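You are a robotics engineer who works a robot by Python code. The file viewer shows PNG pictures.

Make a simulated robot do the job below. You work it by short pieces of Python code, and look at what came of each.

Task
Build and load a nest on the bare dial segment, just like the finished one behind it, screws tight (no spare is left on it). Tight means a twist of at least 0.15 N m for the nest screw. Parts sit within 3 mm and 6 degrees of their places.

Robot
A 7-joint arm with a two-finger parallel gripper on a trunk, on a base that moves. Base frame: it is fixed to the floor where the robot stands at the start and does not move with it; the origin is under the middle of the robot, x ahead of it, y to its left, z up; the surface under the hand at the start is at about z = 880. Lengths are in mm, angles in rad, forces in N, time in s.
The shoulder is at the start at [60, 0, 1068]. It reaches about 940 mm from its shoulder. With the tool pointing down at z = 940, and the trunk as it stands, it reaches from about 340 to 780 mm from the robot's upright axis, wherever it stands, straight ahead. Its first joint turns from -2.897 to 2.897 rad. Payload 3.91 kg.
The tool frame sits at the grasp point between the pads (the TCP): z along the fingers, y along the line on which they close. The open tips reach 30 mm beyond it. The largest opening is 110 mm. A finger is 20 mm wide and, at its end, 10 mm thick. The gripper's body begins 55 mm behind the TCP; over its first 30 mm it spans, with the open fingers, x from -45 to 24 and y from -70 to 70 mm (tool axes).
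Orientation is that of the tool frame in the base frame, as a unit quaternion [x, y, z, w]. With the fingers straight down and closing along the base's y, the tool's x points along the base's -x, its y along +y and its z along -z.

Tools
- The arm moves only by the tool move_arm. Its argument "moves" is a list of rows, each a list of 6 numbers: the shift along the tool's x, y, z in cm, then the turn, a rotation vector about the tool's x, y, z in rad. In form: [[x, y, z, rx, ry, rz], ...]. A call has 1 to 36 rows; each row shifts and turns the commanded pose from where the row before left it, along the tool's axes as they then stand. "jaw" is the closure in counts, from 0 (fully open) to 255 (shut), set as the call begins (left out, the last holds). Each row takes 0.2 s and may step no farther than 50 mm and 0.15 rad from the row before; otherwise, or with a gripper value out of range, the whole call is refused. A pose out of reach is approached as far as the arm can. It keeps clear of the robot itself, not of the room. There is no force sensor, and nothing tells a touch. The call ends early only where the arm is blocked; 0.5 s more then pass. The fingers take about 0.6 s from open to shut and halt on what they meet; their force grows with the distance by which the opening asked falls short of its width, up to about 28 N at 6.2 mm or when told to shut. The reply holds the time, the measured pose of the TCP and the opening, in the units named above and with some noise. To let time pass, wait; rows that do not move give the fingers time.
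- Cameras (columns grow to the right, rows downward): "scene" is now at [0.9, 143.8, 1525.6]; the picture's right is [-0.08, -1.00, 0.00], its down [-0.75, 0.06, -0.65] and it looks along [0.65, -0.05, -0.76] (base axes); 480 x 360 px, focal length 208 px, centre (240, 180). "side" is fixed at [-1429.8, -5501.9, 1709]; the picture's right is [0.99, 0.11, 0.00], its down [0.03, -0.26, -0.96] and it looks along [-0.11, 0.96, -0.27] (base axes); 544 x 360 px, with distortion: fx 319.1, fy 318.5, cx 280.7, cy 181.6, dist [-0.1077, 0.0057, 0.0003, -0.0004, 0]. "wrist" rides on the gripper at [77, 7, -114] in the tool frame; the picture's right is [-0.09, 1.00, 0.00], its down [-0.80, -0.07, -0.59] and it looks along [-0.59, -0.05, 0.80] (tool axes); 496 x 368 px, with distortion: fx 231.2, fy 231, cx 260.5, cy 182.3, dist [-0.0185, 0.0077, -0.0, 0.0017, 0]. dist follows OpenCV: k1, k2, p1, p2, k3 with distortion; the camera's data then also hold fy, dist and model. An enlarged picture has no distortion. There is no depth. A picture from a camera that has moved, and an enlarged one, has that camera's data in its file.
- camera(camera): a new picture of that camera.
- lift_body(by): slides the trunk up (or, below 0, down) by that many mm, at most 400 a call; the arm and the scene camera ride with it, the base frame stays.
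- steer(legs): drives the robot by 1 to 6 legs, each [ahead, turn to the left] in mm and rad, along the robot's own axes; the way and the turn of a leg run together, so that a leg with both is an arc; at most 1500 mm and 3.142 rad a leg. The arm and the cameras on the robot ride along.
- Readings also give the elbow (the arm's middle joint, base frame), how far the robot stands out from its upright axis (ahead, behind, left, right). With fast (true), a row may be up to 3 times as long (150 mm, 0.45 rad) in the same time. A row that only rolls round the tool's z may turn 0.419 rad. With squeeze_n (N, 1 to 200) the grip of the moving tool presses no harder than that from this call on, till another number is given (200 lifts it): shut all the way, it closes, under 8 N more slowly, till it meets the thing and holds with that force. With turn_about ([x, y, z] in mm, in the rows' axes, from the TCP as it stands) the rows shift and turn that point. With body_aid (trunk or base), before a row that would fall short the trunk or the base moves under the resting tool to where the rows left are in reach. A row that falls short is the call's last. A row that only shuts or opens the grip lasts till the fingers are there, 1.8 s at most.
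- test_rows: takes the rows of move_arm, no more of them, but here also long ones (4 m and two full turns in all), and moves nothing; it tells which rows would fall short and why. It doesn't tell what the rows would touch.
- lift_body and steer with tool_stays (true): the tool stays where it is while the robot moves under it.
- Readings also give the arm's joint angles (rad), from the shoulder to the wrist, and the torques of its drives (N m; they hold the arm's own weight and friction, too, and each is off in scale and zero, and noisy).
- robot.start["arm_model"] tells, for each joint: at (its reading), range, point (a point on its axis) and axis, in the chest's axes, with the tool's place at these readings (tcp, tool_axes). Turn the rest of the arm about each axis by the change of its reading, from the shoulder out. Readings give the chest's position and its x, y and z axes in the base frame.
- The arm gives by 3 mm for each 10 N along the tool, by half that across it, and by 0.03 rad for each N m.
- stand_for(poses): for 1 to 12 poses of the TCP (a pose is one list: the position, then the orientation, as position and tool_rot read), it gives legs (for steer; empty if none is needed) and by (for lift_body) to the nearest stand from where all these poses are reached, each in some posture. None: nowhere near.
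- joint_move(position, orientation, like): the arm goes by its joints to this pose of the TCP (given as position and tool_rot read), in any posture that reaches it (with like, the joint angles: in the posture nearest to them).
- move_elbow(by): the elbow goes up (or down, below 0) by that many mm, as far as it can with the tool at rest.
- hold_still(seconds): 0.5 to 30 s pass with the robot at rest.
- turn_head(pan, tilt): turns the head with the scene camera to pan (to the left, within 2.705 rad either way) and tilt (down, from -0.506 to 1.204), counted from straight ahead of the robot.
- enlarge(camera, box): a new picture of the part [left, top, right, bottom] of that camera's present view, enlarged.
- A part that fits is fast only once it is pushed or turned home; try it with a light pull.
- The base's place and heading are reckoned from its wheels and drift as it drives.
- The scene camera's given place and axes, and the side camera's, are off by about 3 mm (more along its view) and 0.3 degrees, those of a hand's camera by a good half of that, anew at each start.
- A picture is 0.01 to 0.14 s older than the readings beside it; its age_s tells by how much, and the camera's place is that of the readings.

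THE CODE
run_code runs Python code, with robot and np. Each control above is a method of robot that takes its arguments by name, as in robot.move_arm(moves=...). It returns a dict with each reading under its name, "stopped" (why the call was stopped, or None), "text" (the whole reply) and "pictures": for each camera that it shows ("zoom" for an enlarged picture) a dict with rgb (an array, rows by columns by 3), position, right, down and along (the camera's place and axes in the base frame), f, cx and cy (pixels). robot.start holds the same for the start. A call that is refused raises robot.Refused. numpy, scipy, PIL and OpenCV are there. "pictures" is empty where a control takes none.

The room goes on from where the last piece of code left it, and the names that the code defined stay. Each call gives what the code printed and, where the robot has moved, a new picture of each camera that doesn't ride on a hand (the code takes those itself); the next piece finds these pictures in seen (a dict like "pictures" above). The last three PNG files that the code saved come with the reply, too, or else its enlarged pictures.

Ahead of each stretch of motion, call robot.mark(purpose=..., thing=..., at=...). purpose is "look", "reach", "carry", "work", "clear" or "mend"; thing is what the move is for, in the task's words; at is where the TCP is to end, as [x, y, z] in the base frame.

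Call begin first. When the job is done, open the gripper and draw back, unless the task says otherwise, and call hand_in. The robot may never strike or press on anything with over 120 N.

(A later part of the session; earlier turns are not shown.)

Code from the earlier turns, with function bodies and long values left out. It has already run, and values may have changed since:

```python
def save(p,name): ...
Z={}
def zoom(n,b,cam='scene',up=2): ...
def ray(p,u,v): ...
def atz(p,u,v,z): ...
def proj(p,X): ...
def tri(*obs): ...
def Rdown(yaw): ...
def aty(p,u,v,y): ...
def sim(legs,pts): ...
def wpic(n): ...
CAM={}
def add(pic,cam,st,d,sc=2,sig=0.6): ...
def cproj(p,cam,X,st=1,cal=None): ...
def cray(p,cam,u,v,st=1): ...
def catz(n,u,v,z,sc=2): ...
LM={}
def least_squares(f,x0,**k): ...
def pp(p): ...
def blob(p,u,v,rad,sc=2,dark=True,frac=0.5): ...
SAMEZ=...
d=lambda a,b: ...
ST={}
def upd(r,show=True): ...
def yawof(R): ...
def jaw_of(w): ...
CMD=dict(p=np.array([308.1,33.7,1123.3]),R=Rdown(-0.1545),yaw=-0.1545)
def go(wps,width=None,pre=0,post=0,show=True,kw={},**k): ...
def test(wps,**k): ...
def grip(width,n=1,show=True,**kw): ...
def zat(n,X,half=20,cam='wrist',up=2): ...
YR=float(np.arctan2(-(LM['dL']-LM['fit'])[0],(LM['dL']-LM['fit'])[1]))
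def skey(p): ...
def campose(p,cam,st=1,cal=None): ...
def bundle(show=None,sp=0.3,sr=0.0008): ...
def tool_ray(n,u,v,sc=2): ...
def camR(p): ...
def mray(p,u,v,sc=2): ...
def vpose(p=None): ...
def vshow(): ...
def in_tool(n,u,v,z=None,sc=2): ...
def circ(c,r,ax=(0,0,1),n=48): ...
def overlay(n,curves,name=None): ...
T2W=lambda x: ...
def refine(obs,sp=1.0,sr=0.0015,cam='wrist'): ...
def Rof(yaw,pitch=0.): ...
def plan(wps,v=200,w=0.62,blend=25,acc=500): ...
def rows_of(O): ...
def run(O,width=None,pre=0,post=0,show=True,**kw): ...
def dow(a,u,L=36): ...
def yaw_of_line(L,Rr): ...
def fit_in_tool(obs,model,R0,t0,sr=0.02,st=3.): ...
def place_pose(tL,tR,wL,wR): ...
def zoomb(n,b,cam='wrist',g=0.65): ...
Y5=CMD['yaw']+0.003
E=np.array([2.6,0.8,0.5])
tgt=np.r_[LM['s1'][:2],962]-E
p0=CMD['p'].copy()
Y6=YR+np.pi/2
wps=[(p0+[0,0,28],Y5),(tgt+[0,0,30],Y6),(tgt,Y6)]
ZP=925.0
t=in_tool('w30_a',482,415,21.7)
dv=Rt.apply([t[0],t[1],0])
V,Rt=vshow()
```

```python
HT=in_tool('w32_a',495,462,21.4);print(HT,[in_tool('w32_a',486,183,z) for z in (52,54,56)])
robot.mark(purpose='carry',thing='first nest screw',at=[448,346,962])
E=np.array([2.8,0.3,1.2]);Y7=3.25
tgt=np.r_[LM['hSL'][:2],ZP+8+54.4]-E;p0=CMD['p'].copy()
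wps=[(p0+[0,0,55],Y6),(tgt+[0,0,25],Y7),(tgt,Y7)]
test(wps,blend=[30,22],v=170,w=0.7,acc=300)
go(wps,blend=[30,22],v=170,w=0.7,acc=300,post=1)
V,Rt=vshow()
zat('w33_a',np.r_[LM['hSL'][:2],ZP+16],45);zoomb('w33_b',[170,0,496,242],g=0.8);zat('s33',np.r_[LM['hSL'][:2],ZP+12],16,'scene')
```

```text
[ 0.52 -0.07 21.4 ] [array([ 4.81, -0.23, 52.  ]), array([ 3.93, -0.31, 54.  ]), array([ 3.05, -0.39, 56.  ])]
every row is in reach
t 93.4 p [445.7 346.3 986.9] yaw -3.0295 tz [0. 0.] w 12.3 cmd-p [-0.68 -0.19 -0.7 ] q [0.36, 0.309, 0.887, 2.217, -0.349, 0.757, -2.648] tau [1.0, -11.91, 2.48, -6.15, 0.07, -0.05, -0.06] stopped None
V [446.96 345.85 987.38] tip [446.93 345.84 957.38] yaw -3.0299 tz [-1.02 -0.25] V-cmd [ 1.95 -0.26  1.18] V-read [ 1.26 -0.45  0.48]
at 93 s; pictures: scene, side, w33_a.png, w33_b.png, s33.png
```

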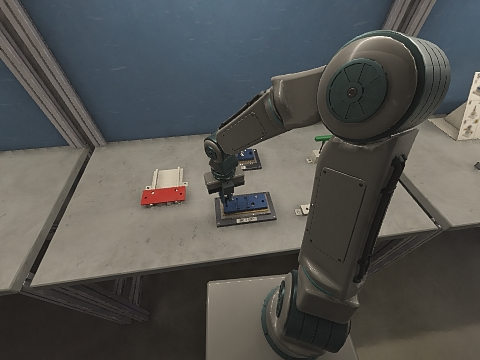

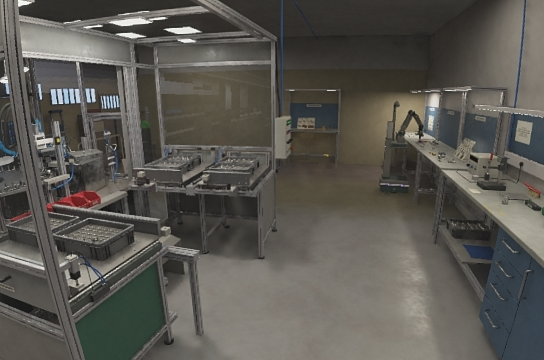

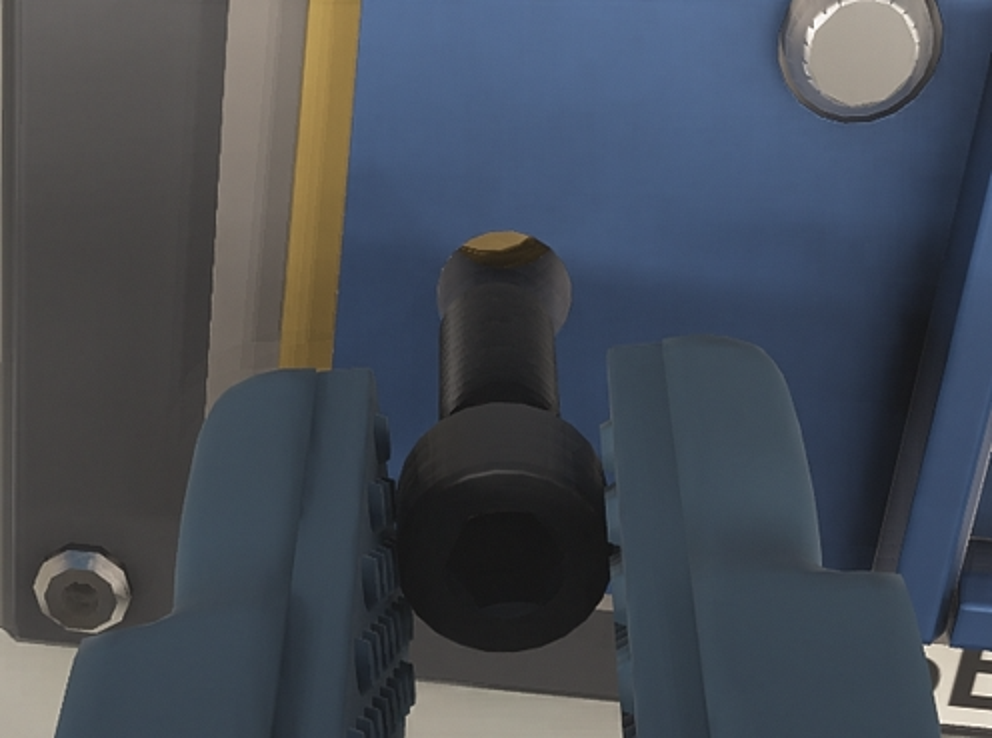

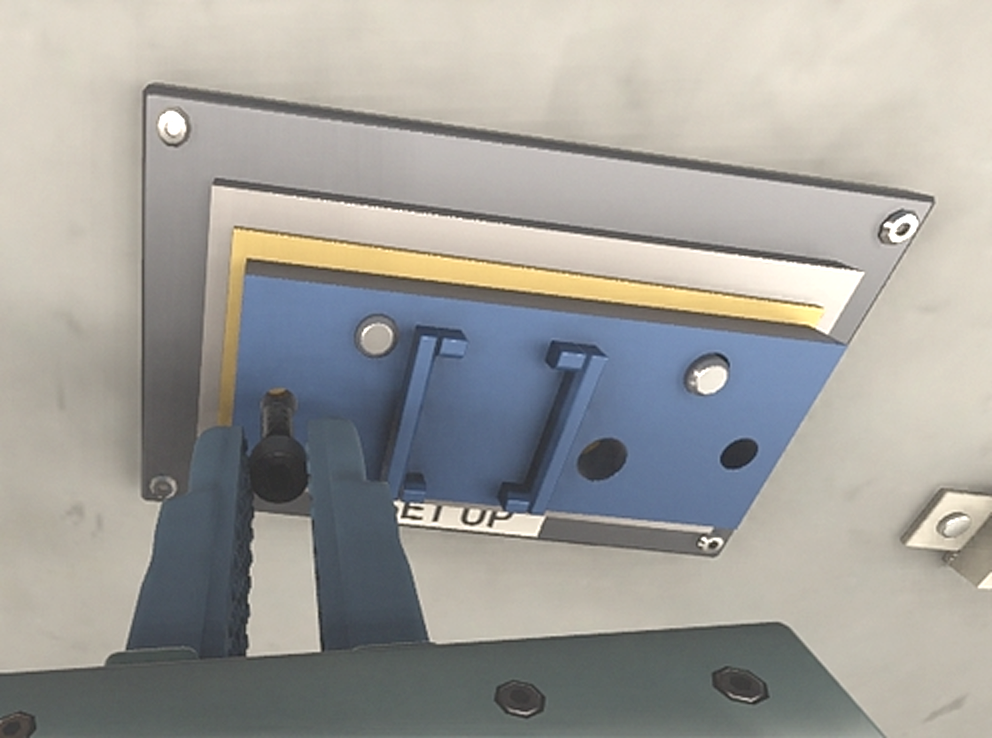

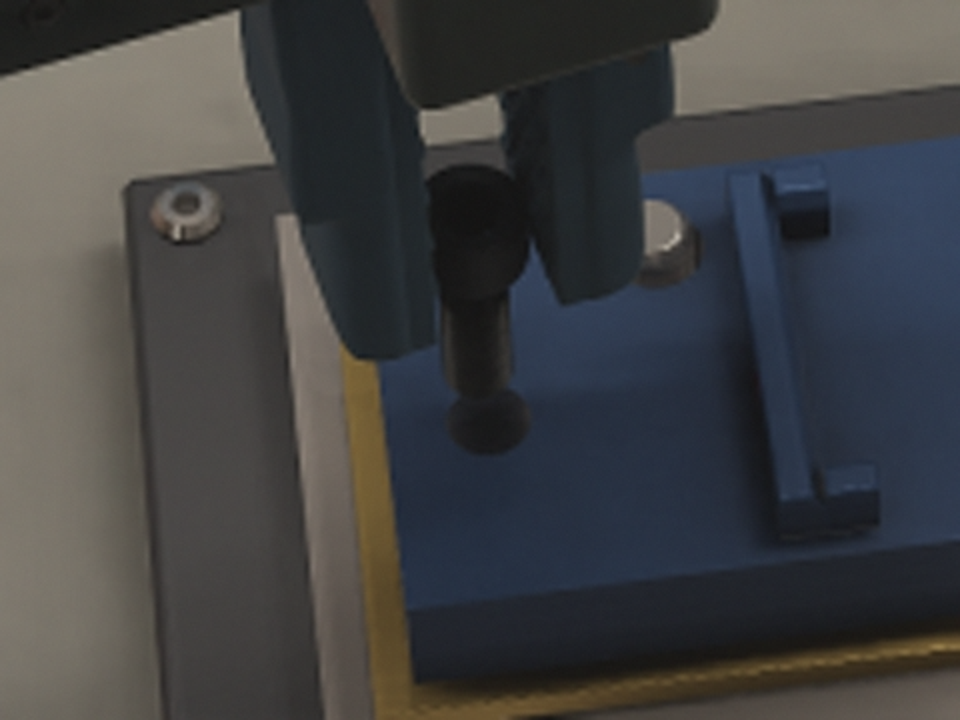

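```python
add('w33_a','wrist',1,dict(nSL=(504.5,291)),sig=1.0)
add('w33_b','wrist',1,dict(gBL=(213,185),gBR=(863,272),nSR=(738.5,454),nF=(601,458),nBL=(244,275),nBR=(845,345)),sig=0.6)
add('s29','scene',1,dict(nSL=(201.5,404.5),nSR=(745,338),nF=(595,378),nBL=(138,299),nBR=(766,226),nFL=(161,499),nFR=(818,415),gFL=(125,604),gFR=(864,513),gBL=(96,304),gBR=(785,224)),sig=0.8)
SAMEZ.append(['nSL','nSR','nF','nBL','nBR','nFL','nFR'])
bundle(['nSL','nSR','nF','nBL','nBR','nFL','nFR','hSL','hSR','s2','fit','rFL'],sp=0.8,sr=0.0012)
V,Rt=vshow()
HT=in_tool('w33_a',504,561,21.4);e=in_tool('w33_a',496,283,53.2);TT=e-[4,0,0];print(HT,TT)
print('tip-hole',T2W(TT)-LM['nSL'],'tip-thread',T2W(TT)-LM['hSL'])
cs=[circ(T2W(HT),6.5),circ(T2W(TT),4),circ(LM['nSL'],4.9)]
overlay('w33_a',cs);overlay('s33',cs)
```

```text
cost 54.74591015872129 704
scene [ 1.65 -0.44 -3.6 ] [-1.15  3.73  2.15] wrist [-0.85 -0.87  2.63] [2.6  0.1  2.19] sd [0.4  0.59 0.76] [1.53 1.03 1.12]
 st [ 234.5   52.9 1237.4] [0.18 0.65 0.57] [-0.63 -0.09 -0.43]
 st [ 239.3 -168.7 1237.9] [ 0.37 -0.72  0.47] [ 0.77 -0.61 -0.27]
 st [ 307.4   81.2 1046.5] [0.27 0.28 0.02] [-0.09  0.09  0.01]
 st [ 312.1   83.7 1088.1] [-0.07 -0.52  0.14] [ 0.31  0.58 -0.59]
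 st [ 365.6  -81.5 1077. ] [ 0.55  0.34 -0.01] [-0.13  0.26 -0.03]
 st [ 383.8  254.3 1086.7] [-0.51 -0.3  -0.15] [ 0.2  -0.43  0.43]
 st [ 391.4  336.9 1089.7] [-0.64  0.13  0.25] [ 0.14 -0.43  0.73]
 st [ 421.8  -33.2 1006.6] [ 0.05  0.38 -0.54] [-0.2   0.62  0.44]
 st [ 480.   756.4 1073.3] [ 0.64 -0.7  -0.24] [0.27 0.24 0.02]
 st [ 500.6  403.9 1085.3] [-0.21 -0.33  0.91] [-0.14 -0.11  0.19]
 st [ 524.8  347.4 1100.9] [-0.21 -0.16 -0.64] [ 0.24  0.1  -0.04]
 st [ 644.9  477.4 1070.6] [-0.63  0.75 -0.46] [-0.35 -0.2  -0.11]
fit [370.97 -73.01 915.45] [0.54 0.55 0.89]
hSL [447.78 346.28 905.73] [0.37 0.39 0.79]
hSR [435.42 218.64 905.74] [0.36 0.37 0.78]
nBL [479.93 355.07 925.92] [0.46 0.44 0.85]
nBR [466.   203.66 925.89] [0.47 0.48 0.85]
nF [433.04 255.85 925.91] [0.46 0.45 0.85]
nFL [424.6  359.97 925.91] [0.59 0.52 0.85]
nFR [410.99 208.79 925.91] [0.58 0.54 0.85]
nSL [447.25 346.12 925.92] [0.41 0.41 0.85]
nSR [435.37 218.28 925.93] [0.47 0.48 0.85]
rFL [368.34  86.3  897.33] [0.43 0.43 0.86]
s2 [374.34 -37.97 916.55] [0.5  0.51 0.86]
bad [('s11_d', 'lF', [-1.1, -2.3]), ('shims', 'mFL', [-1.1, -2.3]), ('w5_d', 'lN', [0.1, -1.6])]
V [447.49 346.17 987.75] tip [447.47 346.17 957.75] yaw -3.0298 tz [-0.78 -0.3 ] V-cmd [2.48 0.07 1.55] V-read [ 1.79 -0.13  0.85]
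[ 0.58 -0.06 21.4 ] [ 0.27 -0.2  53.2 ]
tip-hole [0.44 0.27 8.63] tip-thread [-0.08  0.11 28.82]
at 93 s; pictures: w33_a_o.png, s33_o.png
```

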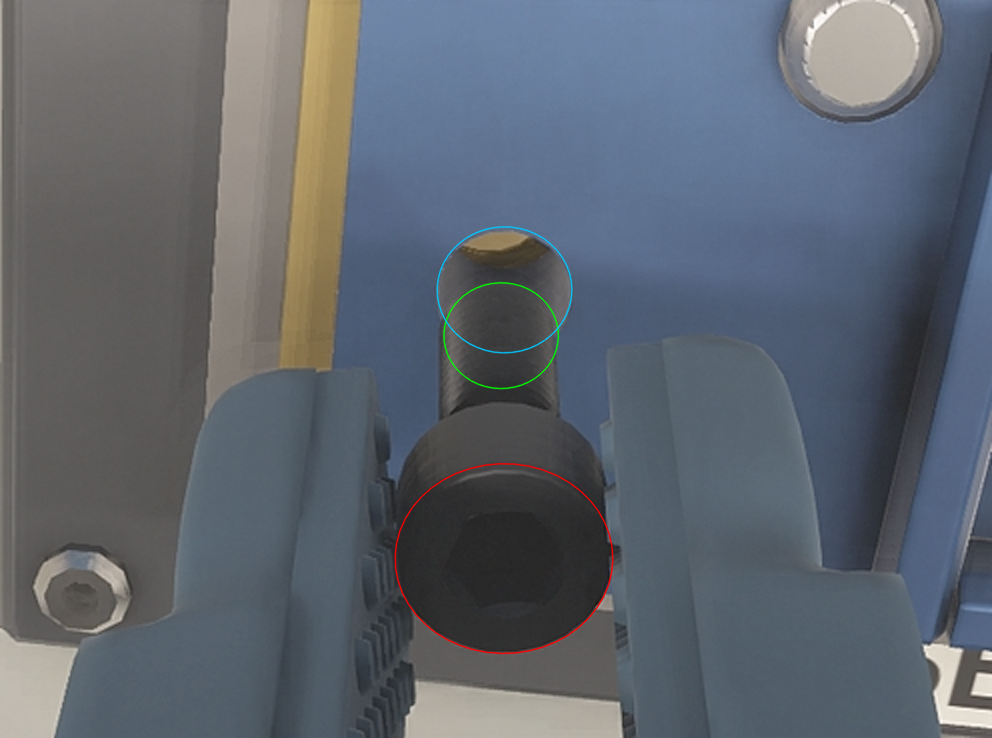

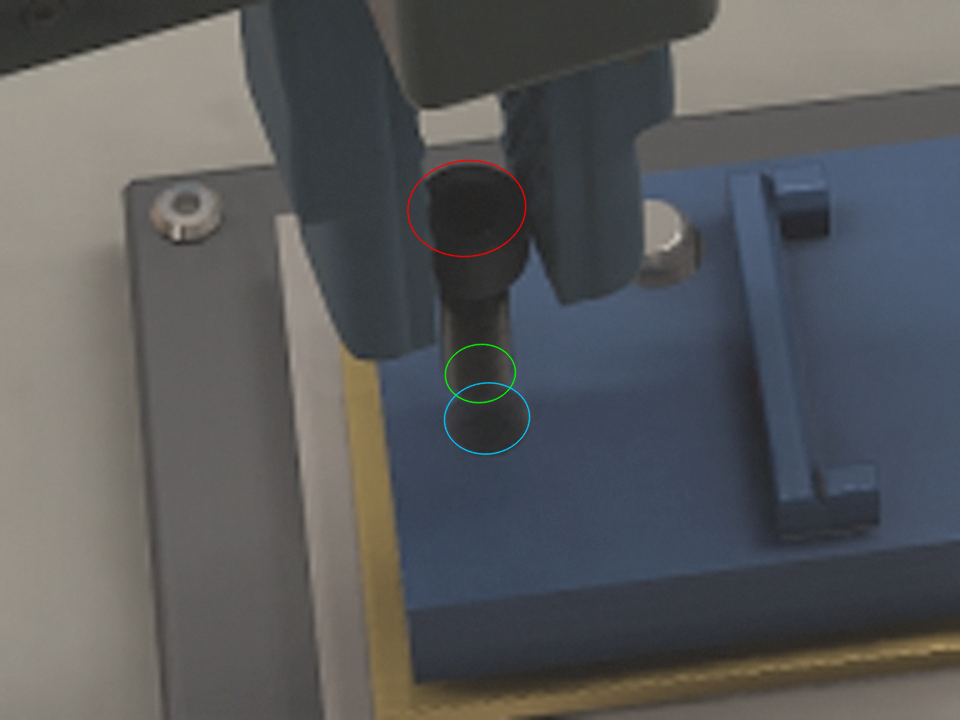

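```python
p0=CMD['p']+[-0.3,-0.4,0];e0=(ST['p']-CMD['p'])[2]
run(np.array([np.r_[p0+[0,0,-h],Y7] for h in (2,5,7,9,12)]))
e1=(ST['p']-CMD['p'])[2];print(e0,e1)
if e1-e0<1.8:
    run(np.array([np.r_[p0+[0,0,-h],Y7] for h in (15,19,22.5,25,27,28.5,29.5)]),post=1)
V,Rt=vshow();print('head top',T2W(HT))
zat('w34_a',T2W([0,0,30]),45);zat('s34',np.r_[LM['hSL'][:2],ZP+8],16,'scene')
cs=[circ(T2W(HT),6.5),circ(LM['nSL'],4.9)];overlay('w34_a',cs)
```

```text
t 94.8 p [445.6 345.8 975.3] yaw -3.0295 tz [0. 0.] w 12.3 cmd-p [-0.88 -0.09 -1.1 ] q [0.339, 0.335, 0.864, 2.229, -0.382, 0.728, -2.62] tau [0.13, -11.75, 2.55, -5.75, -0.02, -0.13, 0.06] stopped None
0.7000000000000455 1.1000000000000227
t 96.5 p [446.2 347.  959.6] yaw -3.0315 tz [1.78 4.11] w 12.0 cmd-p [-1.48 -1.29 -2.9 ] q [0.304, 0.37, 0.833, 2.241, -0.429, 0.689, -2.576] tau [0.88, -11.05, 1.81, -4.49, -0.09, 0.3, -0.01] stopped None
V [447.11 346.45 960.37] tip [447.15 346.49 930.37] yaw -3.0300 tz [1.16 1.29] V-cmd [2.4  0.74 3.67] V-read [ 0.91 -0.55  0.77]
head top [447.71 346.6  938.97]
at 97 s; pictures: scene, side, w34_a.png, s34.png, w34_a_o.png
```

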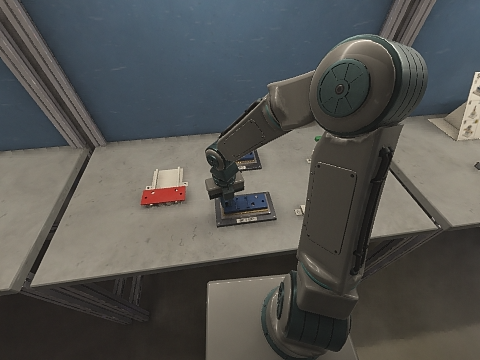

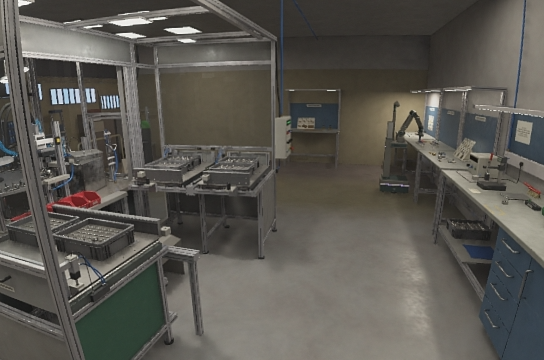

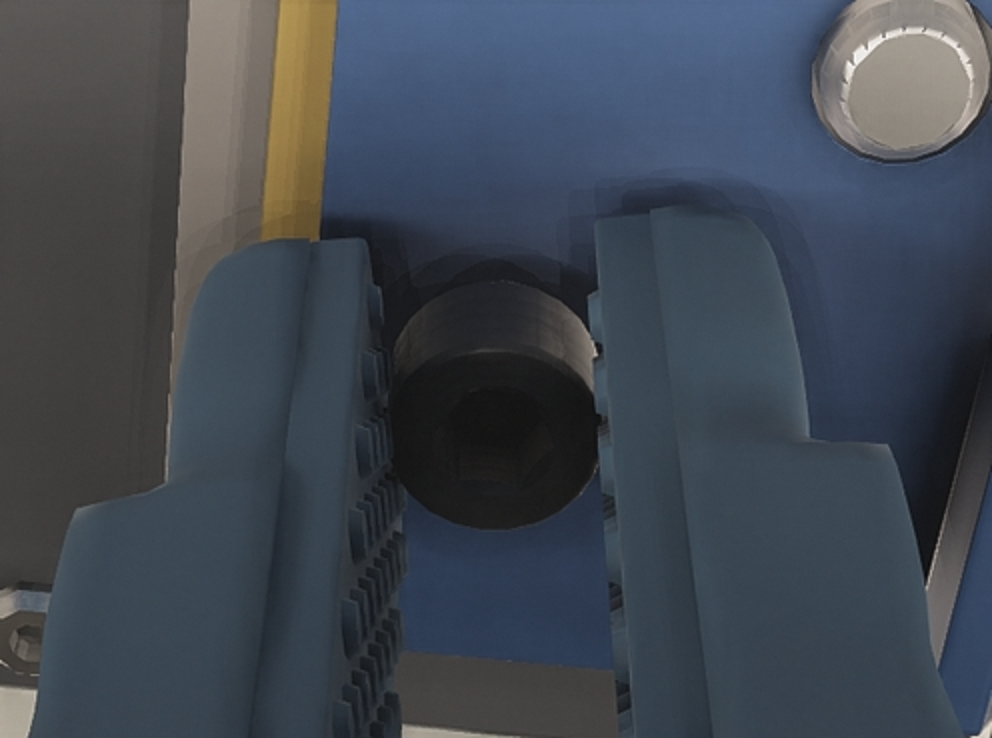

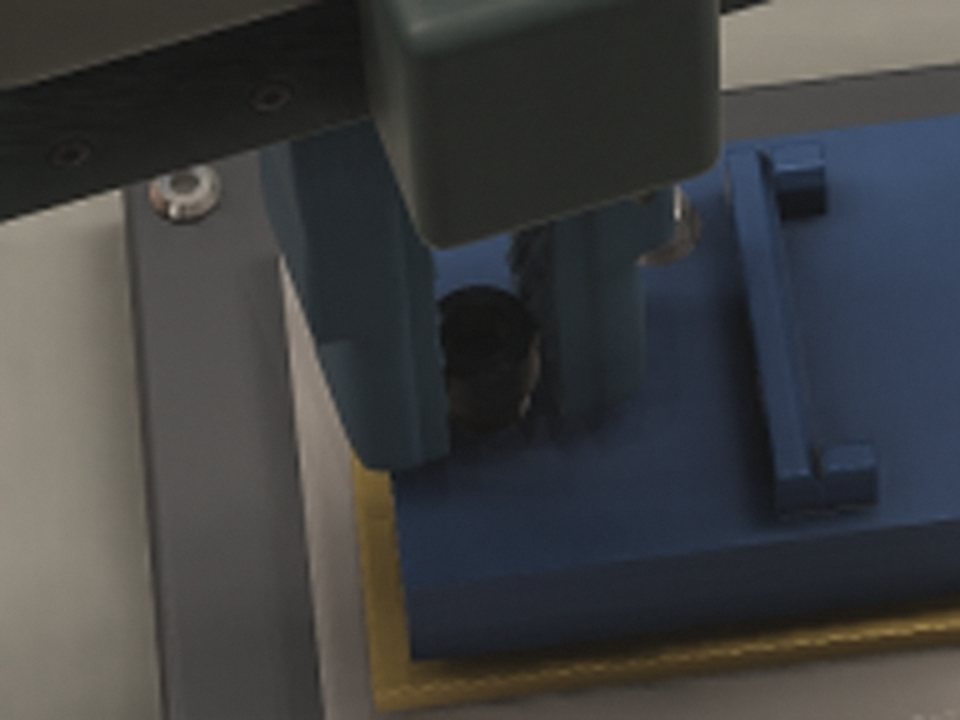

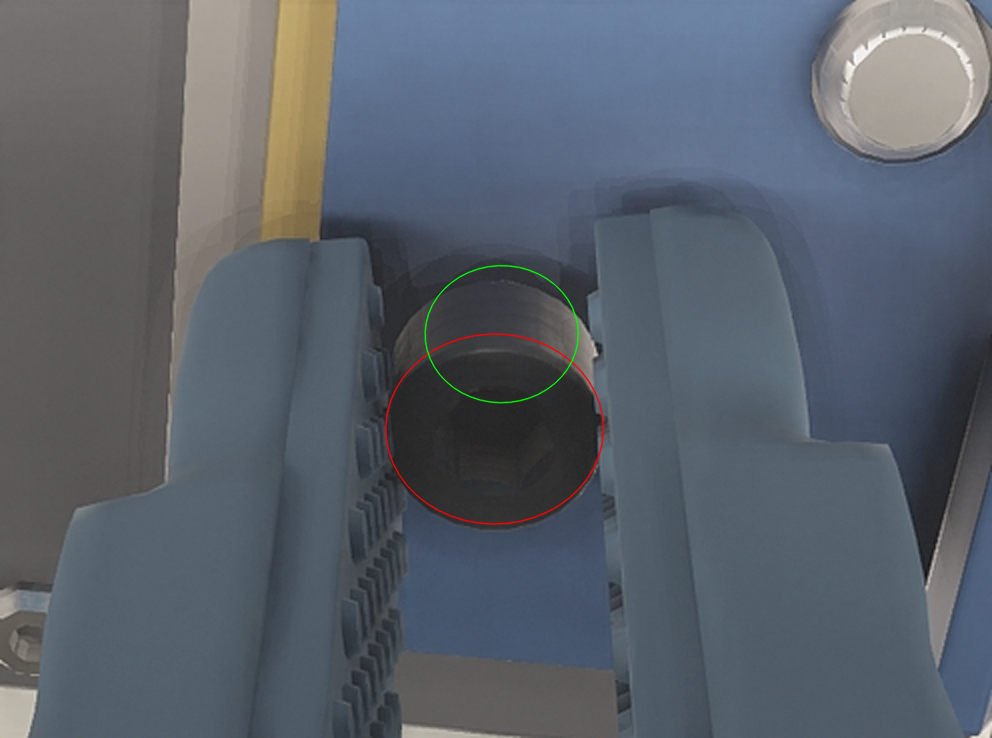

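```python
def roll_steps(a,mx=0.41):
    s=abs(a)
    if s<0.5: n=max(1,int(np.ceil(s/0.15)));st=[s/n]*n
    else:
        n=int(np.ceil(s/mx+1.0));w=np.ones(n);w[0]=w[-1]=0.5;st=list(w/w.sum()*s)
    return [np.sign(a)*x for x in st]
def roll(a,dp=(0,0,0),width=None,pre=0,post=0,dry=False,show=True,**kw):
    """turn the hand about its own axis; a>0 is clockwise seen from above"""
    cs=np.cumsum(roll_steps(a));O=np.array([np.r_[CMD['p']+np.array(dp)*c/a,CMD['yaw']-c] for c in cs])
    if dry: return print(robot.test_rows(moves=rows_of(O)[0])['text'])
    return run(O,width,pre,post,show,**kw)
robot.mark(purpose='work',thing='first nest screw',at=[446,346,958])
roll(5.5,dry=True)
try: roll(5.5,dp=(0,0,-1.0))
except robot.Refused as ex:
    print('refused',ex);roll(5.5)
V,Rt=vshow()
zoomb('w35_a',[215,110,305,176.8],g=0.6);zat('s35',np.r_[LM['hSL'][:2],ZP+8],16,'scene')
```

```text
every row is in reach
t 99.9 p [446.4 347.  959.1] yaw -2.2483 tz [4.55 4.39] w 12.0 cmd-p [-1.68 -1.29 -3.4 ] q [-0.716, 0.279, -0.332, 2.244, 0.159, 0.632, 2.363] tau [1.25, -11.75, -1.31, -4.91, -0.45, 0.29, 0.0] stopped None
V [447.19 347.42 958.72] tip [447.37 347.49 928.72] yaw -2.2502 tz [5.88 2.29] V-cmd [2.47 1.71 3.02] V-read [ 0.79  0.42 -0.38]
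at 100 s; pictures: scene, side, w35_a.png, s35.png
```

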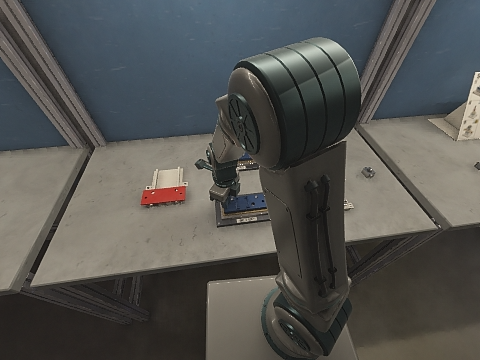

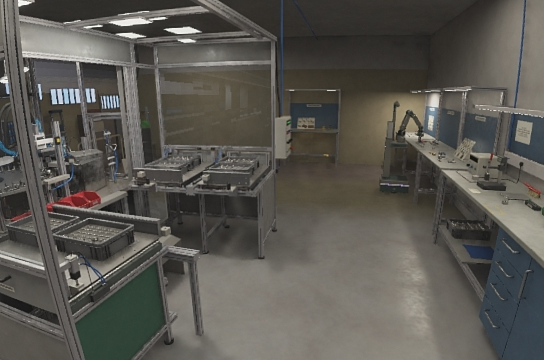

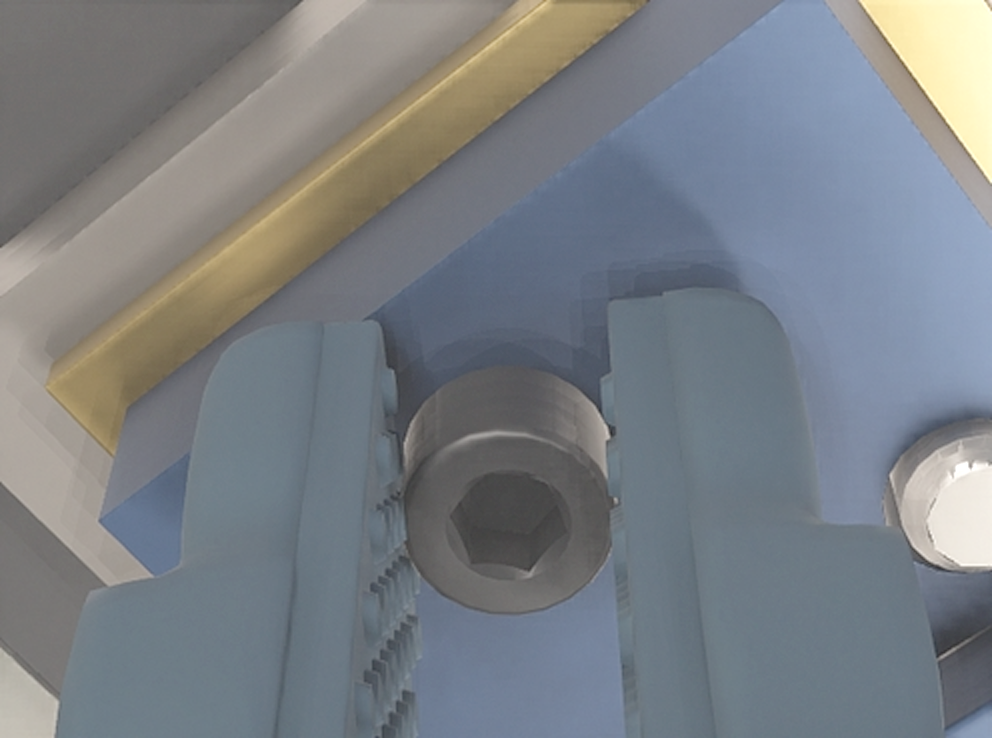

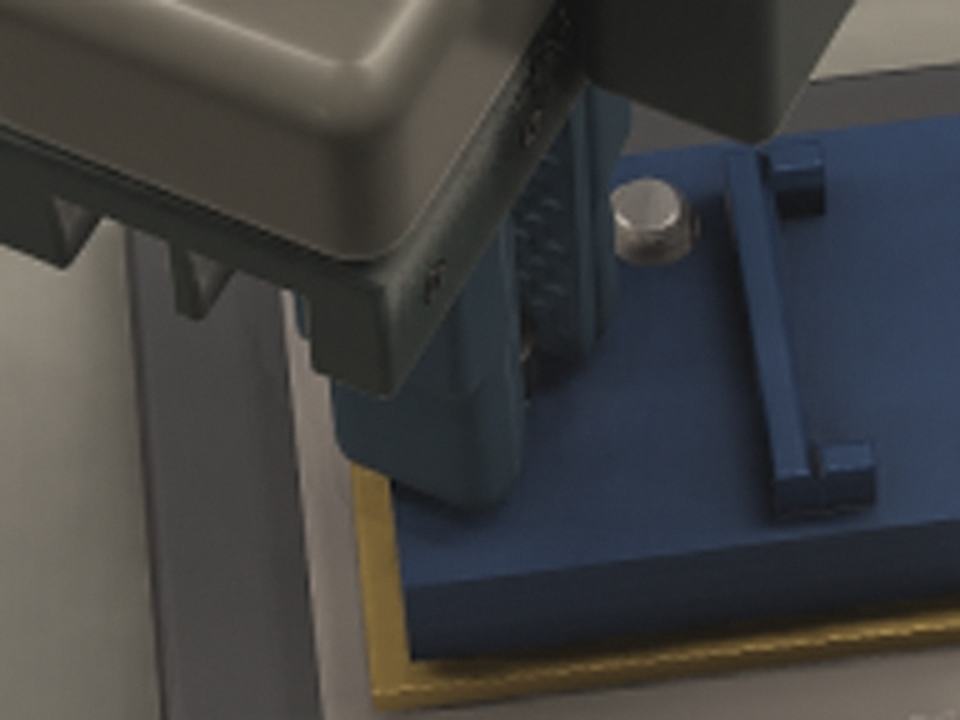

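```python
def head_z(n,q,xy):
    cam,st=CAM[n];o,dd=cray(Z[n],cam,q[0]/2,q[1]/2,st);t=((np.array(xy[:2])-o[:2])@dd[:2])/(dd[:2]@dd[:2]);X=o+dd*t;return X[2],X[:2]-xy[:2]
print('before',head_z('s34',(487,330),LM['hSL']))
O=np.array([np.r_[CMD['p']+[0,0,2.3],CMD['yaw']+c] for c in np.cumsum(roll_steps(5.8))])
print(robot.test_rows(moves=rows_of(O)[0])['text'])
run(O,width=19,pre=1)
V,Rt=vshow()
zoomb('w36_a',[215,110,305,176.8],g=0.6);zoomb('s36',[216.5,190,242.5,209.5],'scene',g=0.6)
```

```text
before (np.float64(938.6069322396608), array([-0.13, -0.98]))
every row is in reach
Traceback (most recent call last):
  File "code69", line 7, in <module>
    run(O,width=19,pre=1)
    ~~~^^^^^^^^^^^^^^^^^^
  File "code34", line 33, in run
    r=robot.move_arm(moves=rows,**kw);CMD.update(p=p,R=R,yaw=float(O[-1][3]),pitch=float(O[-1][4]) if len(O[-1])>4 else 0.);return upd(r,show)
Refused: row 2 steps farther than a row can; nothing moved
at 100 s; pictures: scene, side
```

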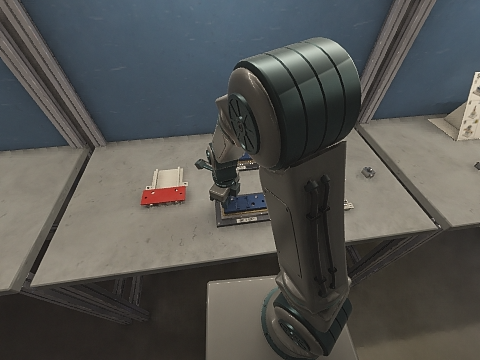

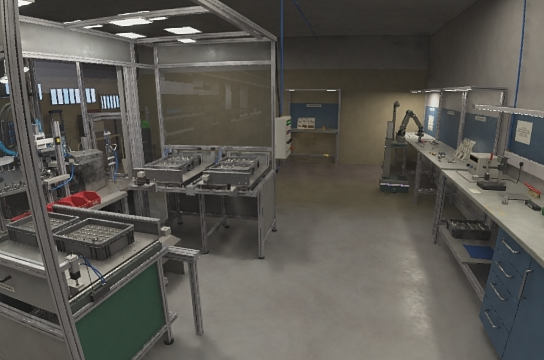

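```python
def rewind(a,dp,width=19,**kw):
    p=CMD['p']+np.array(dp,float)
    O=np.array([np.r_[p,CMD['yaw']]]+[np.r_[p,CMD['yaw']+c] for c in np.cumsum(roll_steps(a))])
    return run(O,width=width,**kw)
rewind(5.8,[0,0,2.3])
V,Rt=vshow()
zoomb('w36_a',[215,110,305,176.8],g=0.6);zoomb('s36',[216.5,190,242.5,209.5],'scene',g=0.6)
```

```text
t 103.8 p [447.6 344.6 957.4] yaw -2.7288 tz [-1.55 -2.37] w 19.2 cmd-p [-2.88  1.11  0.6 ] q [0.346, 0.393, 0.887, 2.239, -0.475, 0.707, -2.834] tau [0.08, -11.93, 3.0, -5.97, 0.19, 0.07, 0.06] stopped None
V [447.9  346.06 959.63] tip [447.82 345.97 929.64] yaw -2.7283 tz [-2.69 -2.84] V-cmd [3.18 0.35 1.63] V-read [0.3  1.46 2.23]
at 104 s; pictures: scene, side, w36_a.png, s36.png
```

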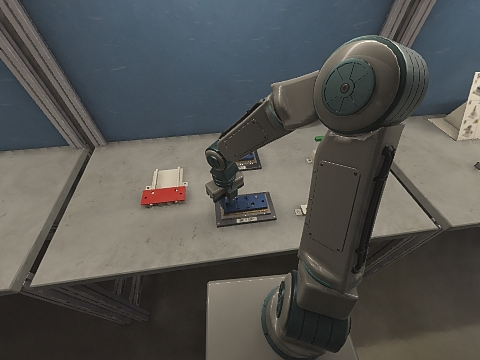

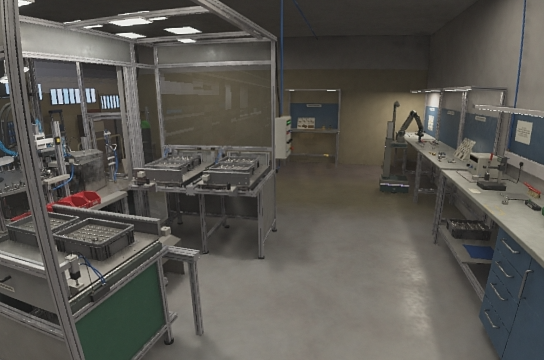

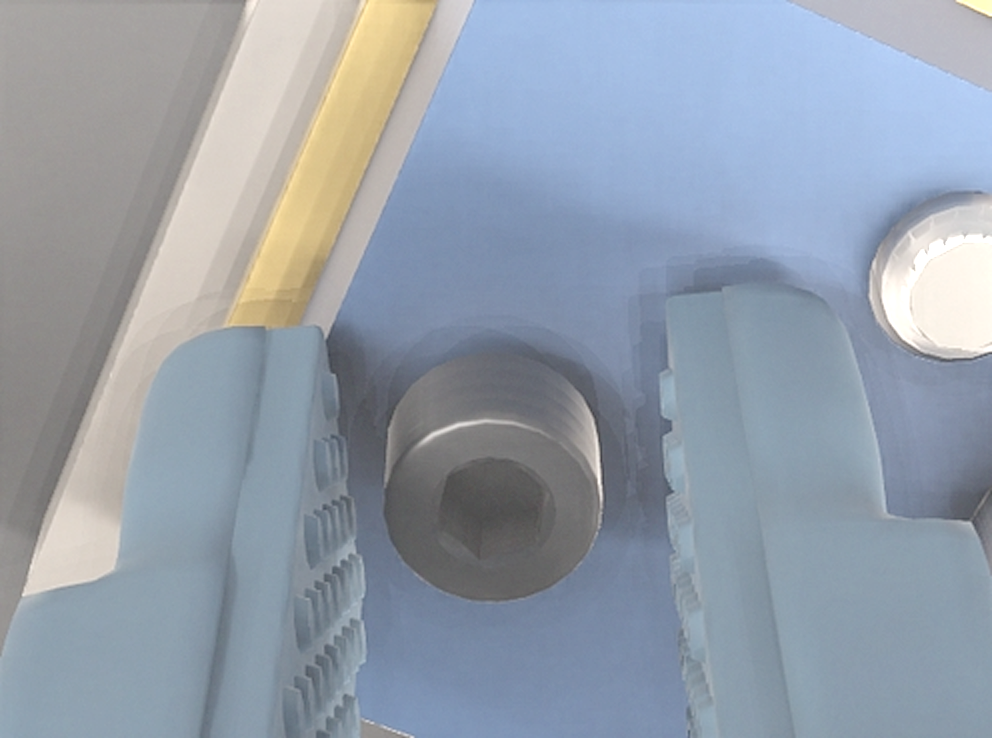

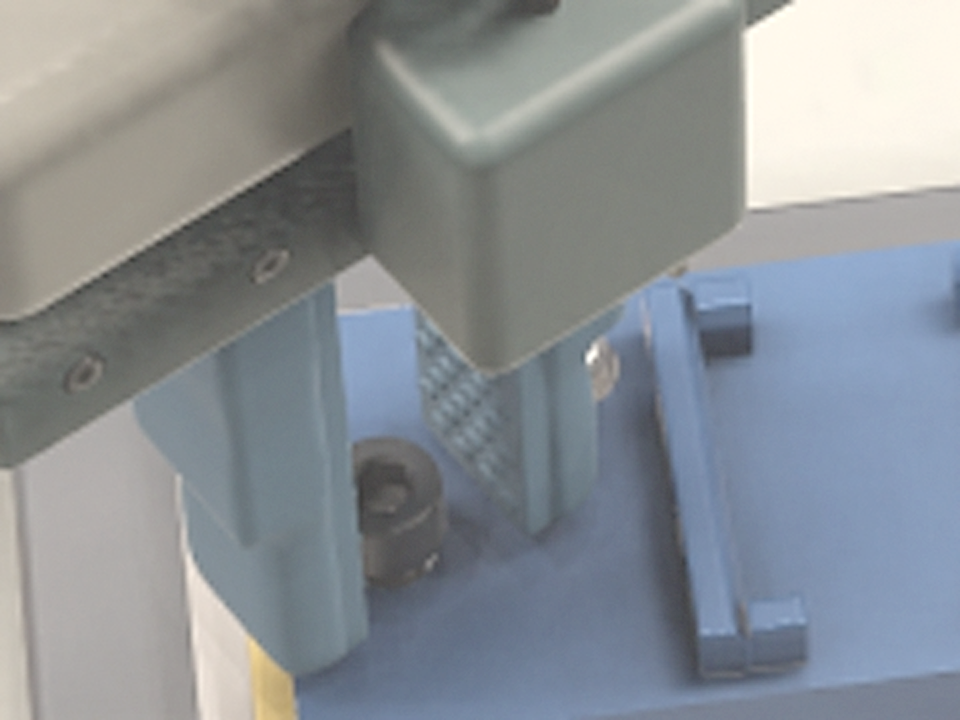

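```python
def ctri(*obs):
    A=np.zeros((3,3));b=np.zeros(3)
    for n,q in obs:
        o,dd=cray(Z[n],CAM[n][0],q[0]/2,q[1]/2,CAM[n][1]);M=np.eye(3)-np.outer(dd,dd);A+=M;b+=M@o
    return np.linalg.solve(A,b)
print(head_z('s36',(385,485),LM['hSL']),head_z('w36_a',(494,510),LM['hSL']),ctri(('s36',(385,485)),('w36_a',(494,510))))
print(ctri(('s34',(487,330)),('w34_a',(496,438))), head_z('w35_a',(507,523),LM['hSL']))
print(in_tool('w36_a',494,510,21.7),in_tool('w35_a',507,523,21))
```

```text
(np.float64(937.4199433765025), array([-0.05, -0.37])) (np.float64(936.8233183431415), array([-0.2,  0.6])) [447.79 346.42 937.2 ]
[447.3  345.93 939.14] (np.float64(936.4483063518614), array([-0.94,  0.9 ]))
[ 0.75 -0.86 21.7 ] [ 0.2  -0.13 21.  ]
at 104 s; pictures: none, as the robot has not moved
```

```python
roll(6.0,dp=(0,0,-1.1),width=0,pre=1)
V,Rt=vshow()
zoomb('w37_a',[215,110,305,176.8],g=0.6)
rewind(6.0,[0,0,0.0])
V,Rt=vshow()
zoomb('w38_a',[215,110,305,176.8],g=0.6);zoomb('s38',[216.5,190,242.5,209.5],'scene',g=0.6)
```

```text
t 108.1 p [445.8 347.5 956.9] yaw -2.4608 tz [1.88 0.67] w 12.2 cmd-p [-1.08 -1.79 -0.  ] q [-0.761, 0.284, -0.379, 2.244, 0.176, 0.635, 2.559] tau [0.56, -13.01, -0.34, -4.46, -0.11, 0.7, -0.04] stopped None
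V [446.38 346.58 957.07] tip [446.51 346.58 927.07] yaw -2.4614 tz [ 4.54 -0.  ] V-cmd [1.66 0.87 0.17] V-read [ 0.58 -0.92  0.17]
t 112.3 p [445.8 345.7 956.1] yaw -2.7327 tz [-0.41  1.96] w 18.9 cmd-p [-1.08  0.01  0.8 ] q [0.356, 0.398, 0.895, 2.244, -0.487, 0.698, -2.822] tau [0.78, -11.85, 3.35, -5.62, 0.11, -0.12, 0.02] stopped None
V [446.08 345.2  957.05] tip [446.12 345.23 927.05] yaw -2.7312 tz [1.31 0.95] V-cmd [ 1.37 -0.51  0.15] V-read [ 0.28 -0.5   0.95]
at 112 s; pictures: scene, side, w37_a.png, w38_a.png, s38.png
```

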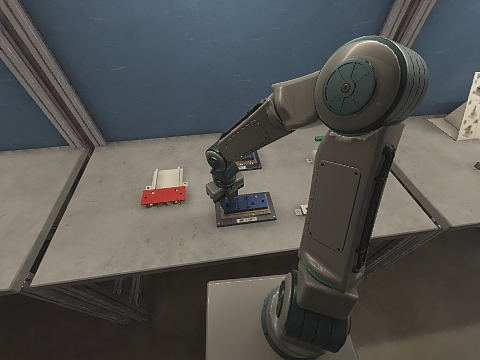

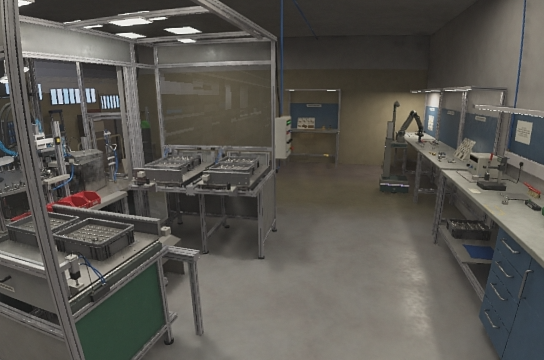

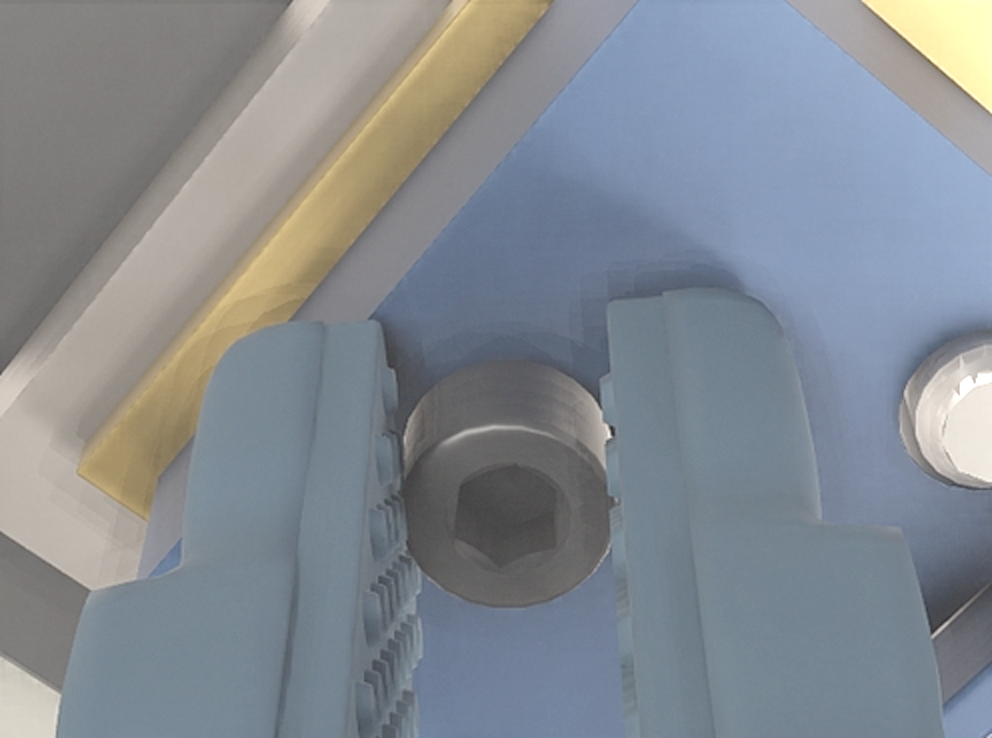

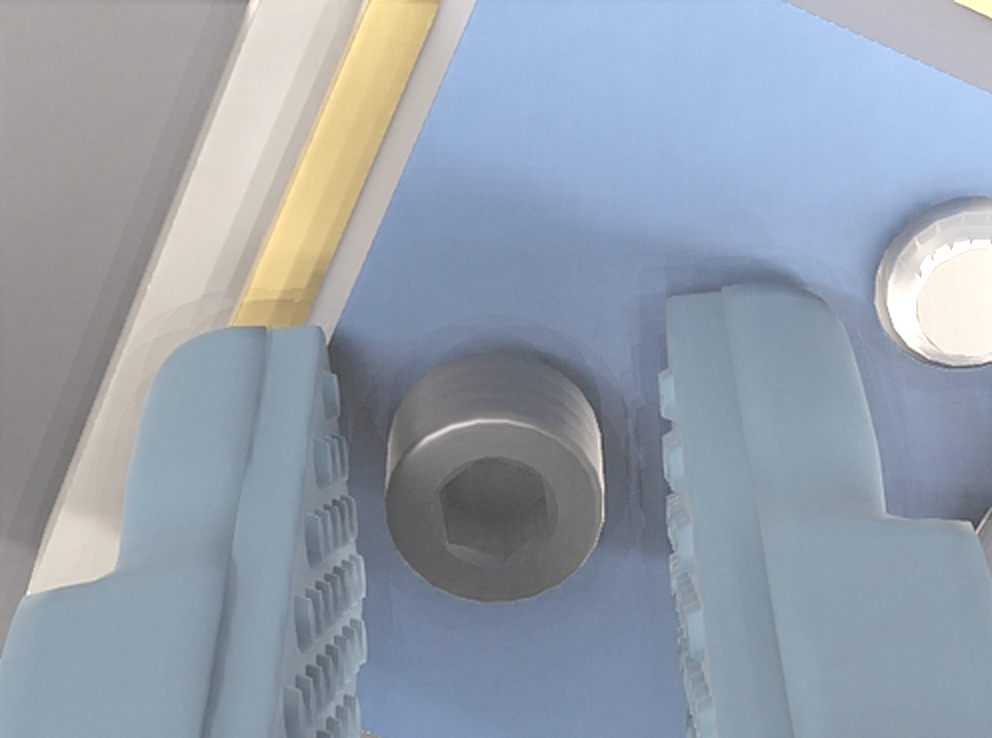

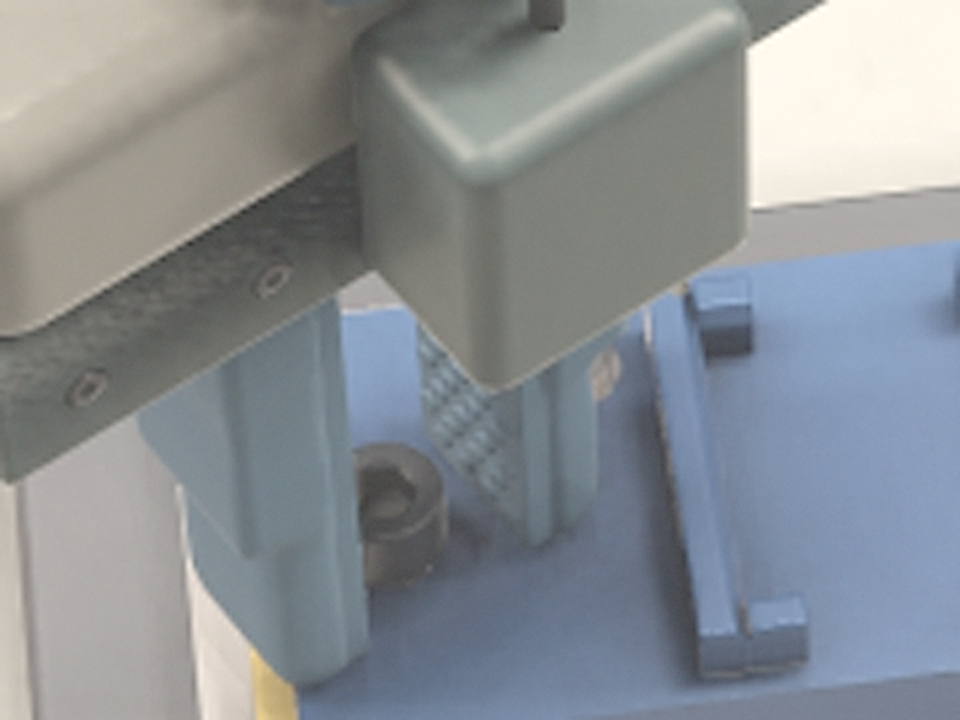

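```python
print(head_z('s38',(386,492),LM['hSL']))
run(np.array([np.r_[CMD['p']+[0.5,0.3,0.8],CMD['yaw']]]),width=0,show=False)
roll(6.0,dp=(0,0,-1.1))
V,Rt=vshow()
zoomb('w39_a',[215,110,305,176.8],g=0.6)
```

```text
(np.float64(935.9270515761352), array([-0.05, -0.4 ]))
t 116.9 p [446.7 346.  957.2] yaw -2.4545 tz [1.21 2.56] w 12.2 cmd-p [-1.48  0.01 -0.6 ] q [-0.757, 0.288, -0.377, 2.244, 0.18, 0.635, 2.548] tau [0.72, -14.85, -1.22, -5.62, -0.3, 0.14, 0.05] stopped None
V [446.83 345.81 955.38] tip [446.89 345.85 925.38] yaw -2.4538 tz [2.07 1.11] V-cmd [ 1.61 -0.2  -1.22] V-read [ 0.13 -0.19 -1.82]
at 117 s; pictures: scene, side, w39_a.png
```

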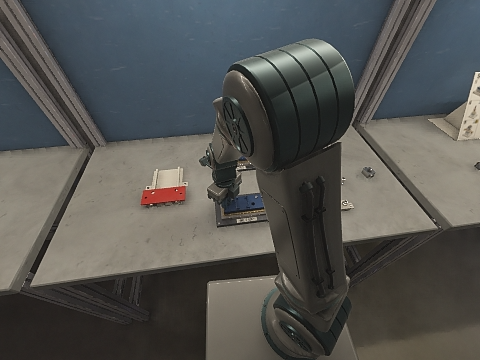

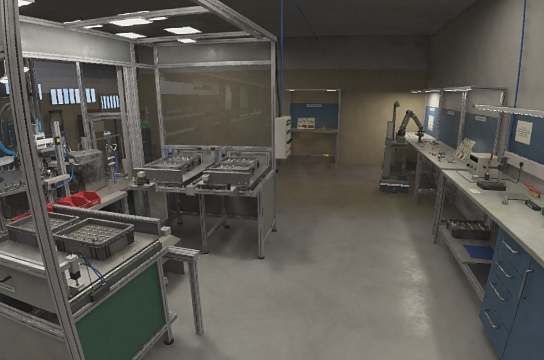

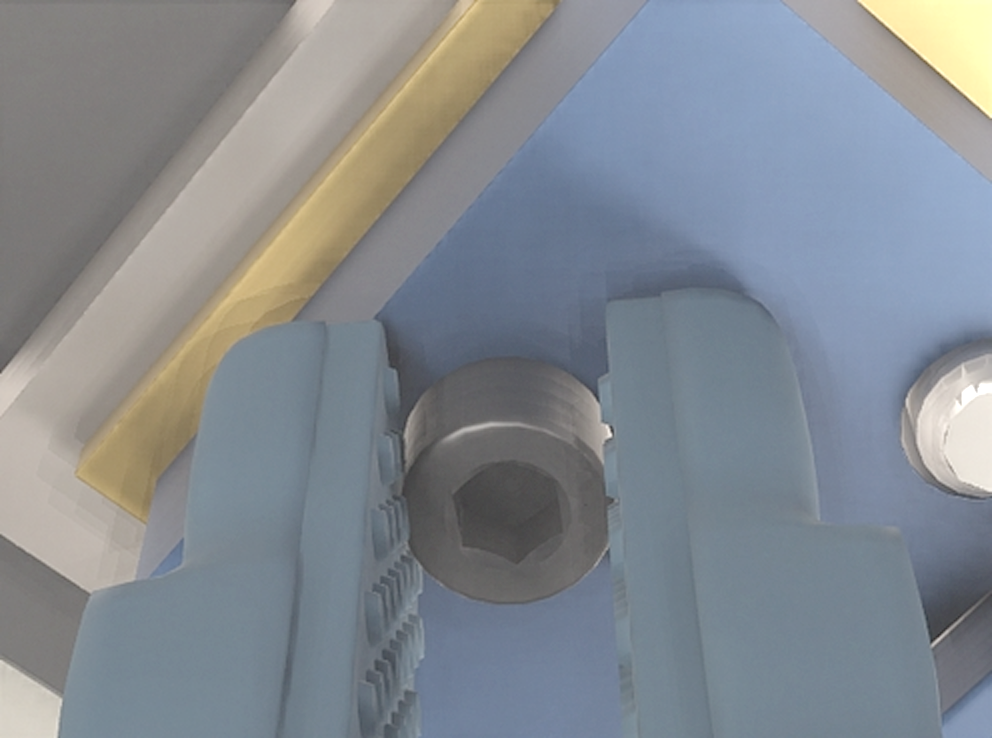

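```python
robot.mark(purpose='clear',thing='first nest screw',at=[446,346,985])
p0=CMD['p'].copy();y0=CMD['yaw']
run(np.array([np.r_[p0+[0,0,h],y0] for h in (0.5,6,18)]),width=23)
robot.mark(purpose='reach',thing='second nest screw',at=[374,-38,939])
E=np.array([3.0,0.6,1.0]);tgt=np.r_[LM['s2'][:2],957]-E;p0=CMD['p'].copy()
wps=[(p0+[0,0,28],y0+0.05),(tgt+[0,0,36],YR),(tgt,YR)]
test(wps,blend=[22,28],w=0.72)
go(wps,blend=[22,28],acc=400,w=0.72,post=1)
V,Rt=vshow()
zat('w40_a',LM['s2']+[0,-12,-5],70);zoomb('s40',[216.5,186,276.5,231],'scene',g=0.8)
```

```text
t 118.3 p [446.8 346.  976.7] yaw -2.4545 tz [1.21 2.56] w 22.7 cmd-p [-1.58  0.01 -2.1 ] q [-0.771, 0.248, -0.391, 2.229, 0.15, 0.688, 2.574] tau [0.48, -12.75, 0.28, -6.61, 0.12, 0.02, -0.04] stopped None
every row is in reach
t 122.8 p [372.3 -39.3 956.2] yaw -0.0940 tz [2.19 3.9 ] w 22.7 cmd-p [-0.96  0.73 -0.2 ] q [0.269, 0.361, -0.421, 2.147, 0.237, 0.681, -0.915] tau [0.36, -15.54, -0.91, -5.79, 0.02, 0.03, 0.1] stopped None
V [373.19 -40.08 956.27] tip [373.23 -39.9  926.27] yaw -0.0950 tz [1.24 6.13] V-cmd [ 1.85 -1.51  0.27] V-read [ 0.89 -0.78  0.07]
at 123 s; pictures: scene, side, w40_a.png, s40.png
```

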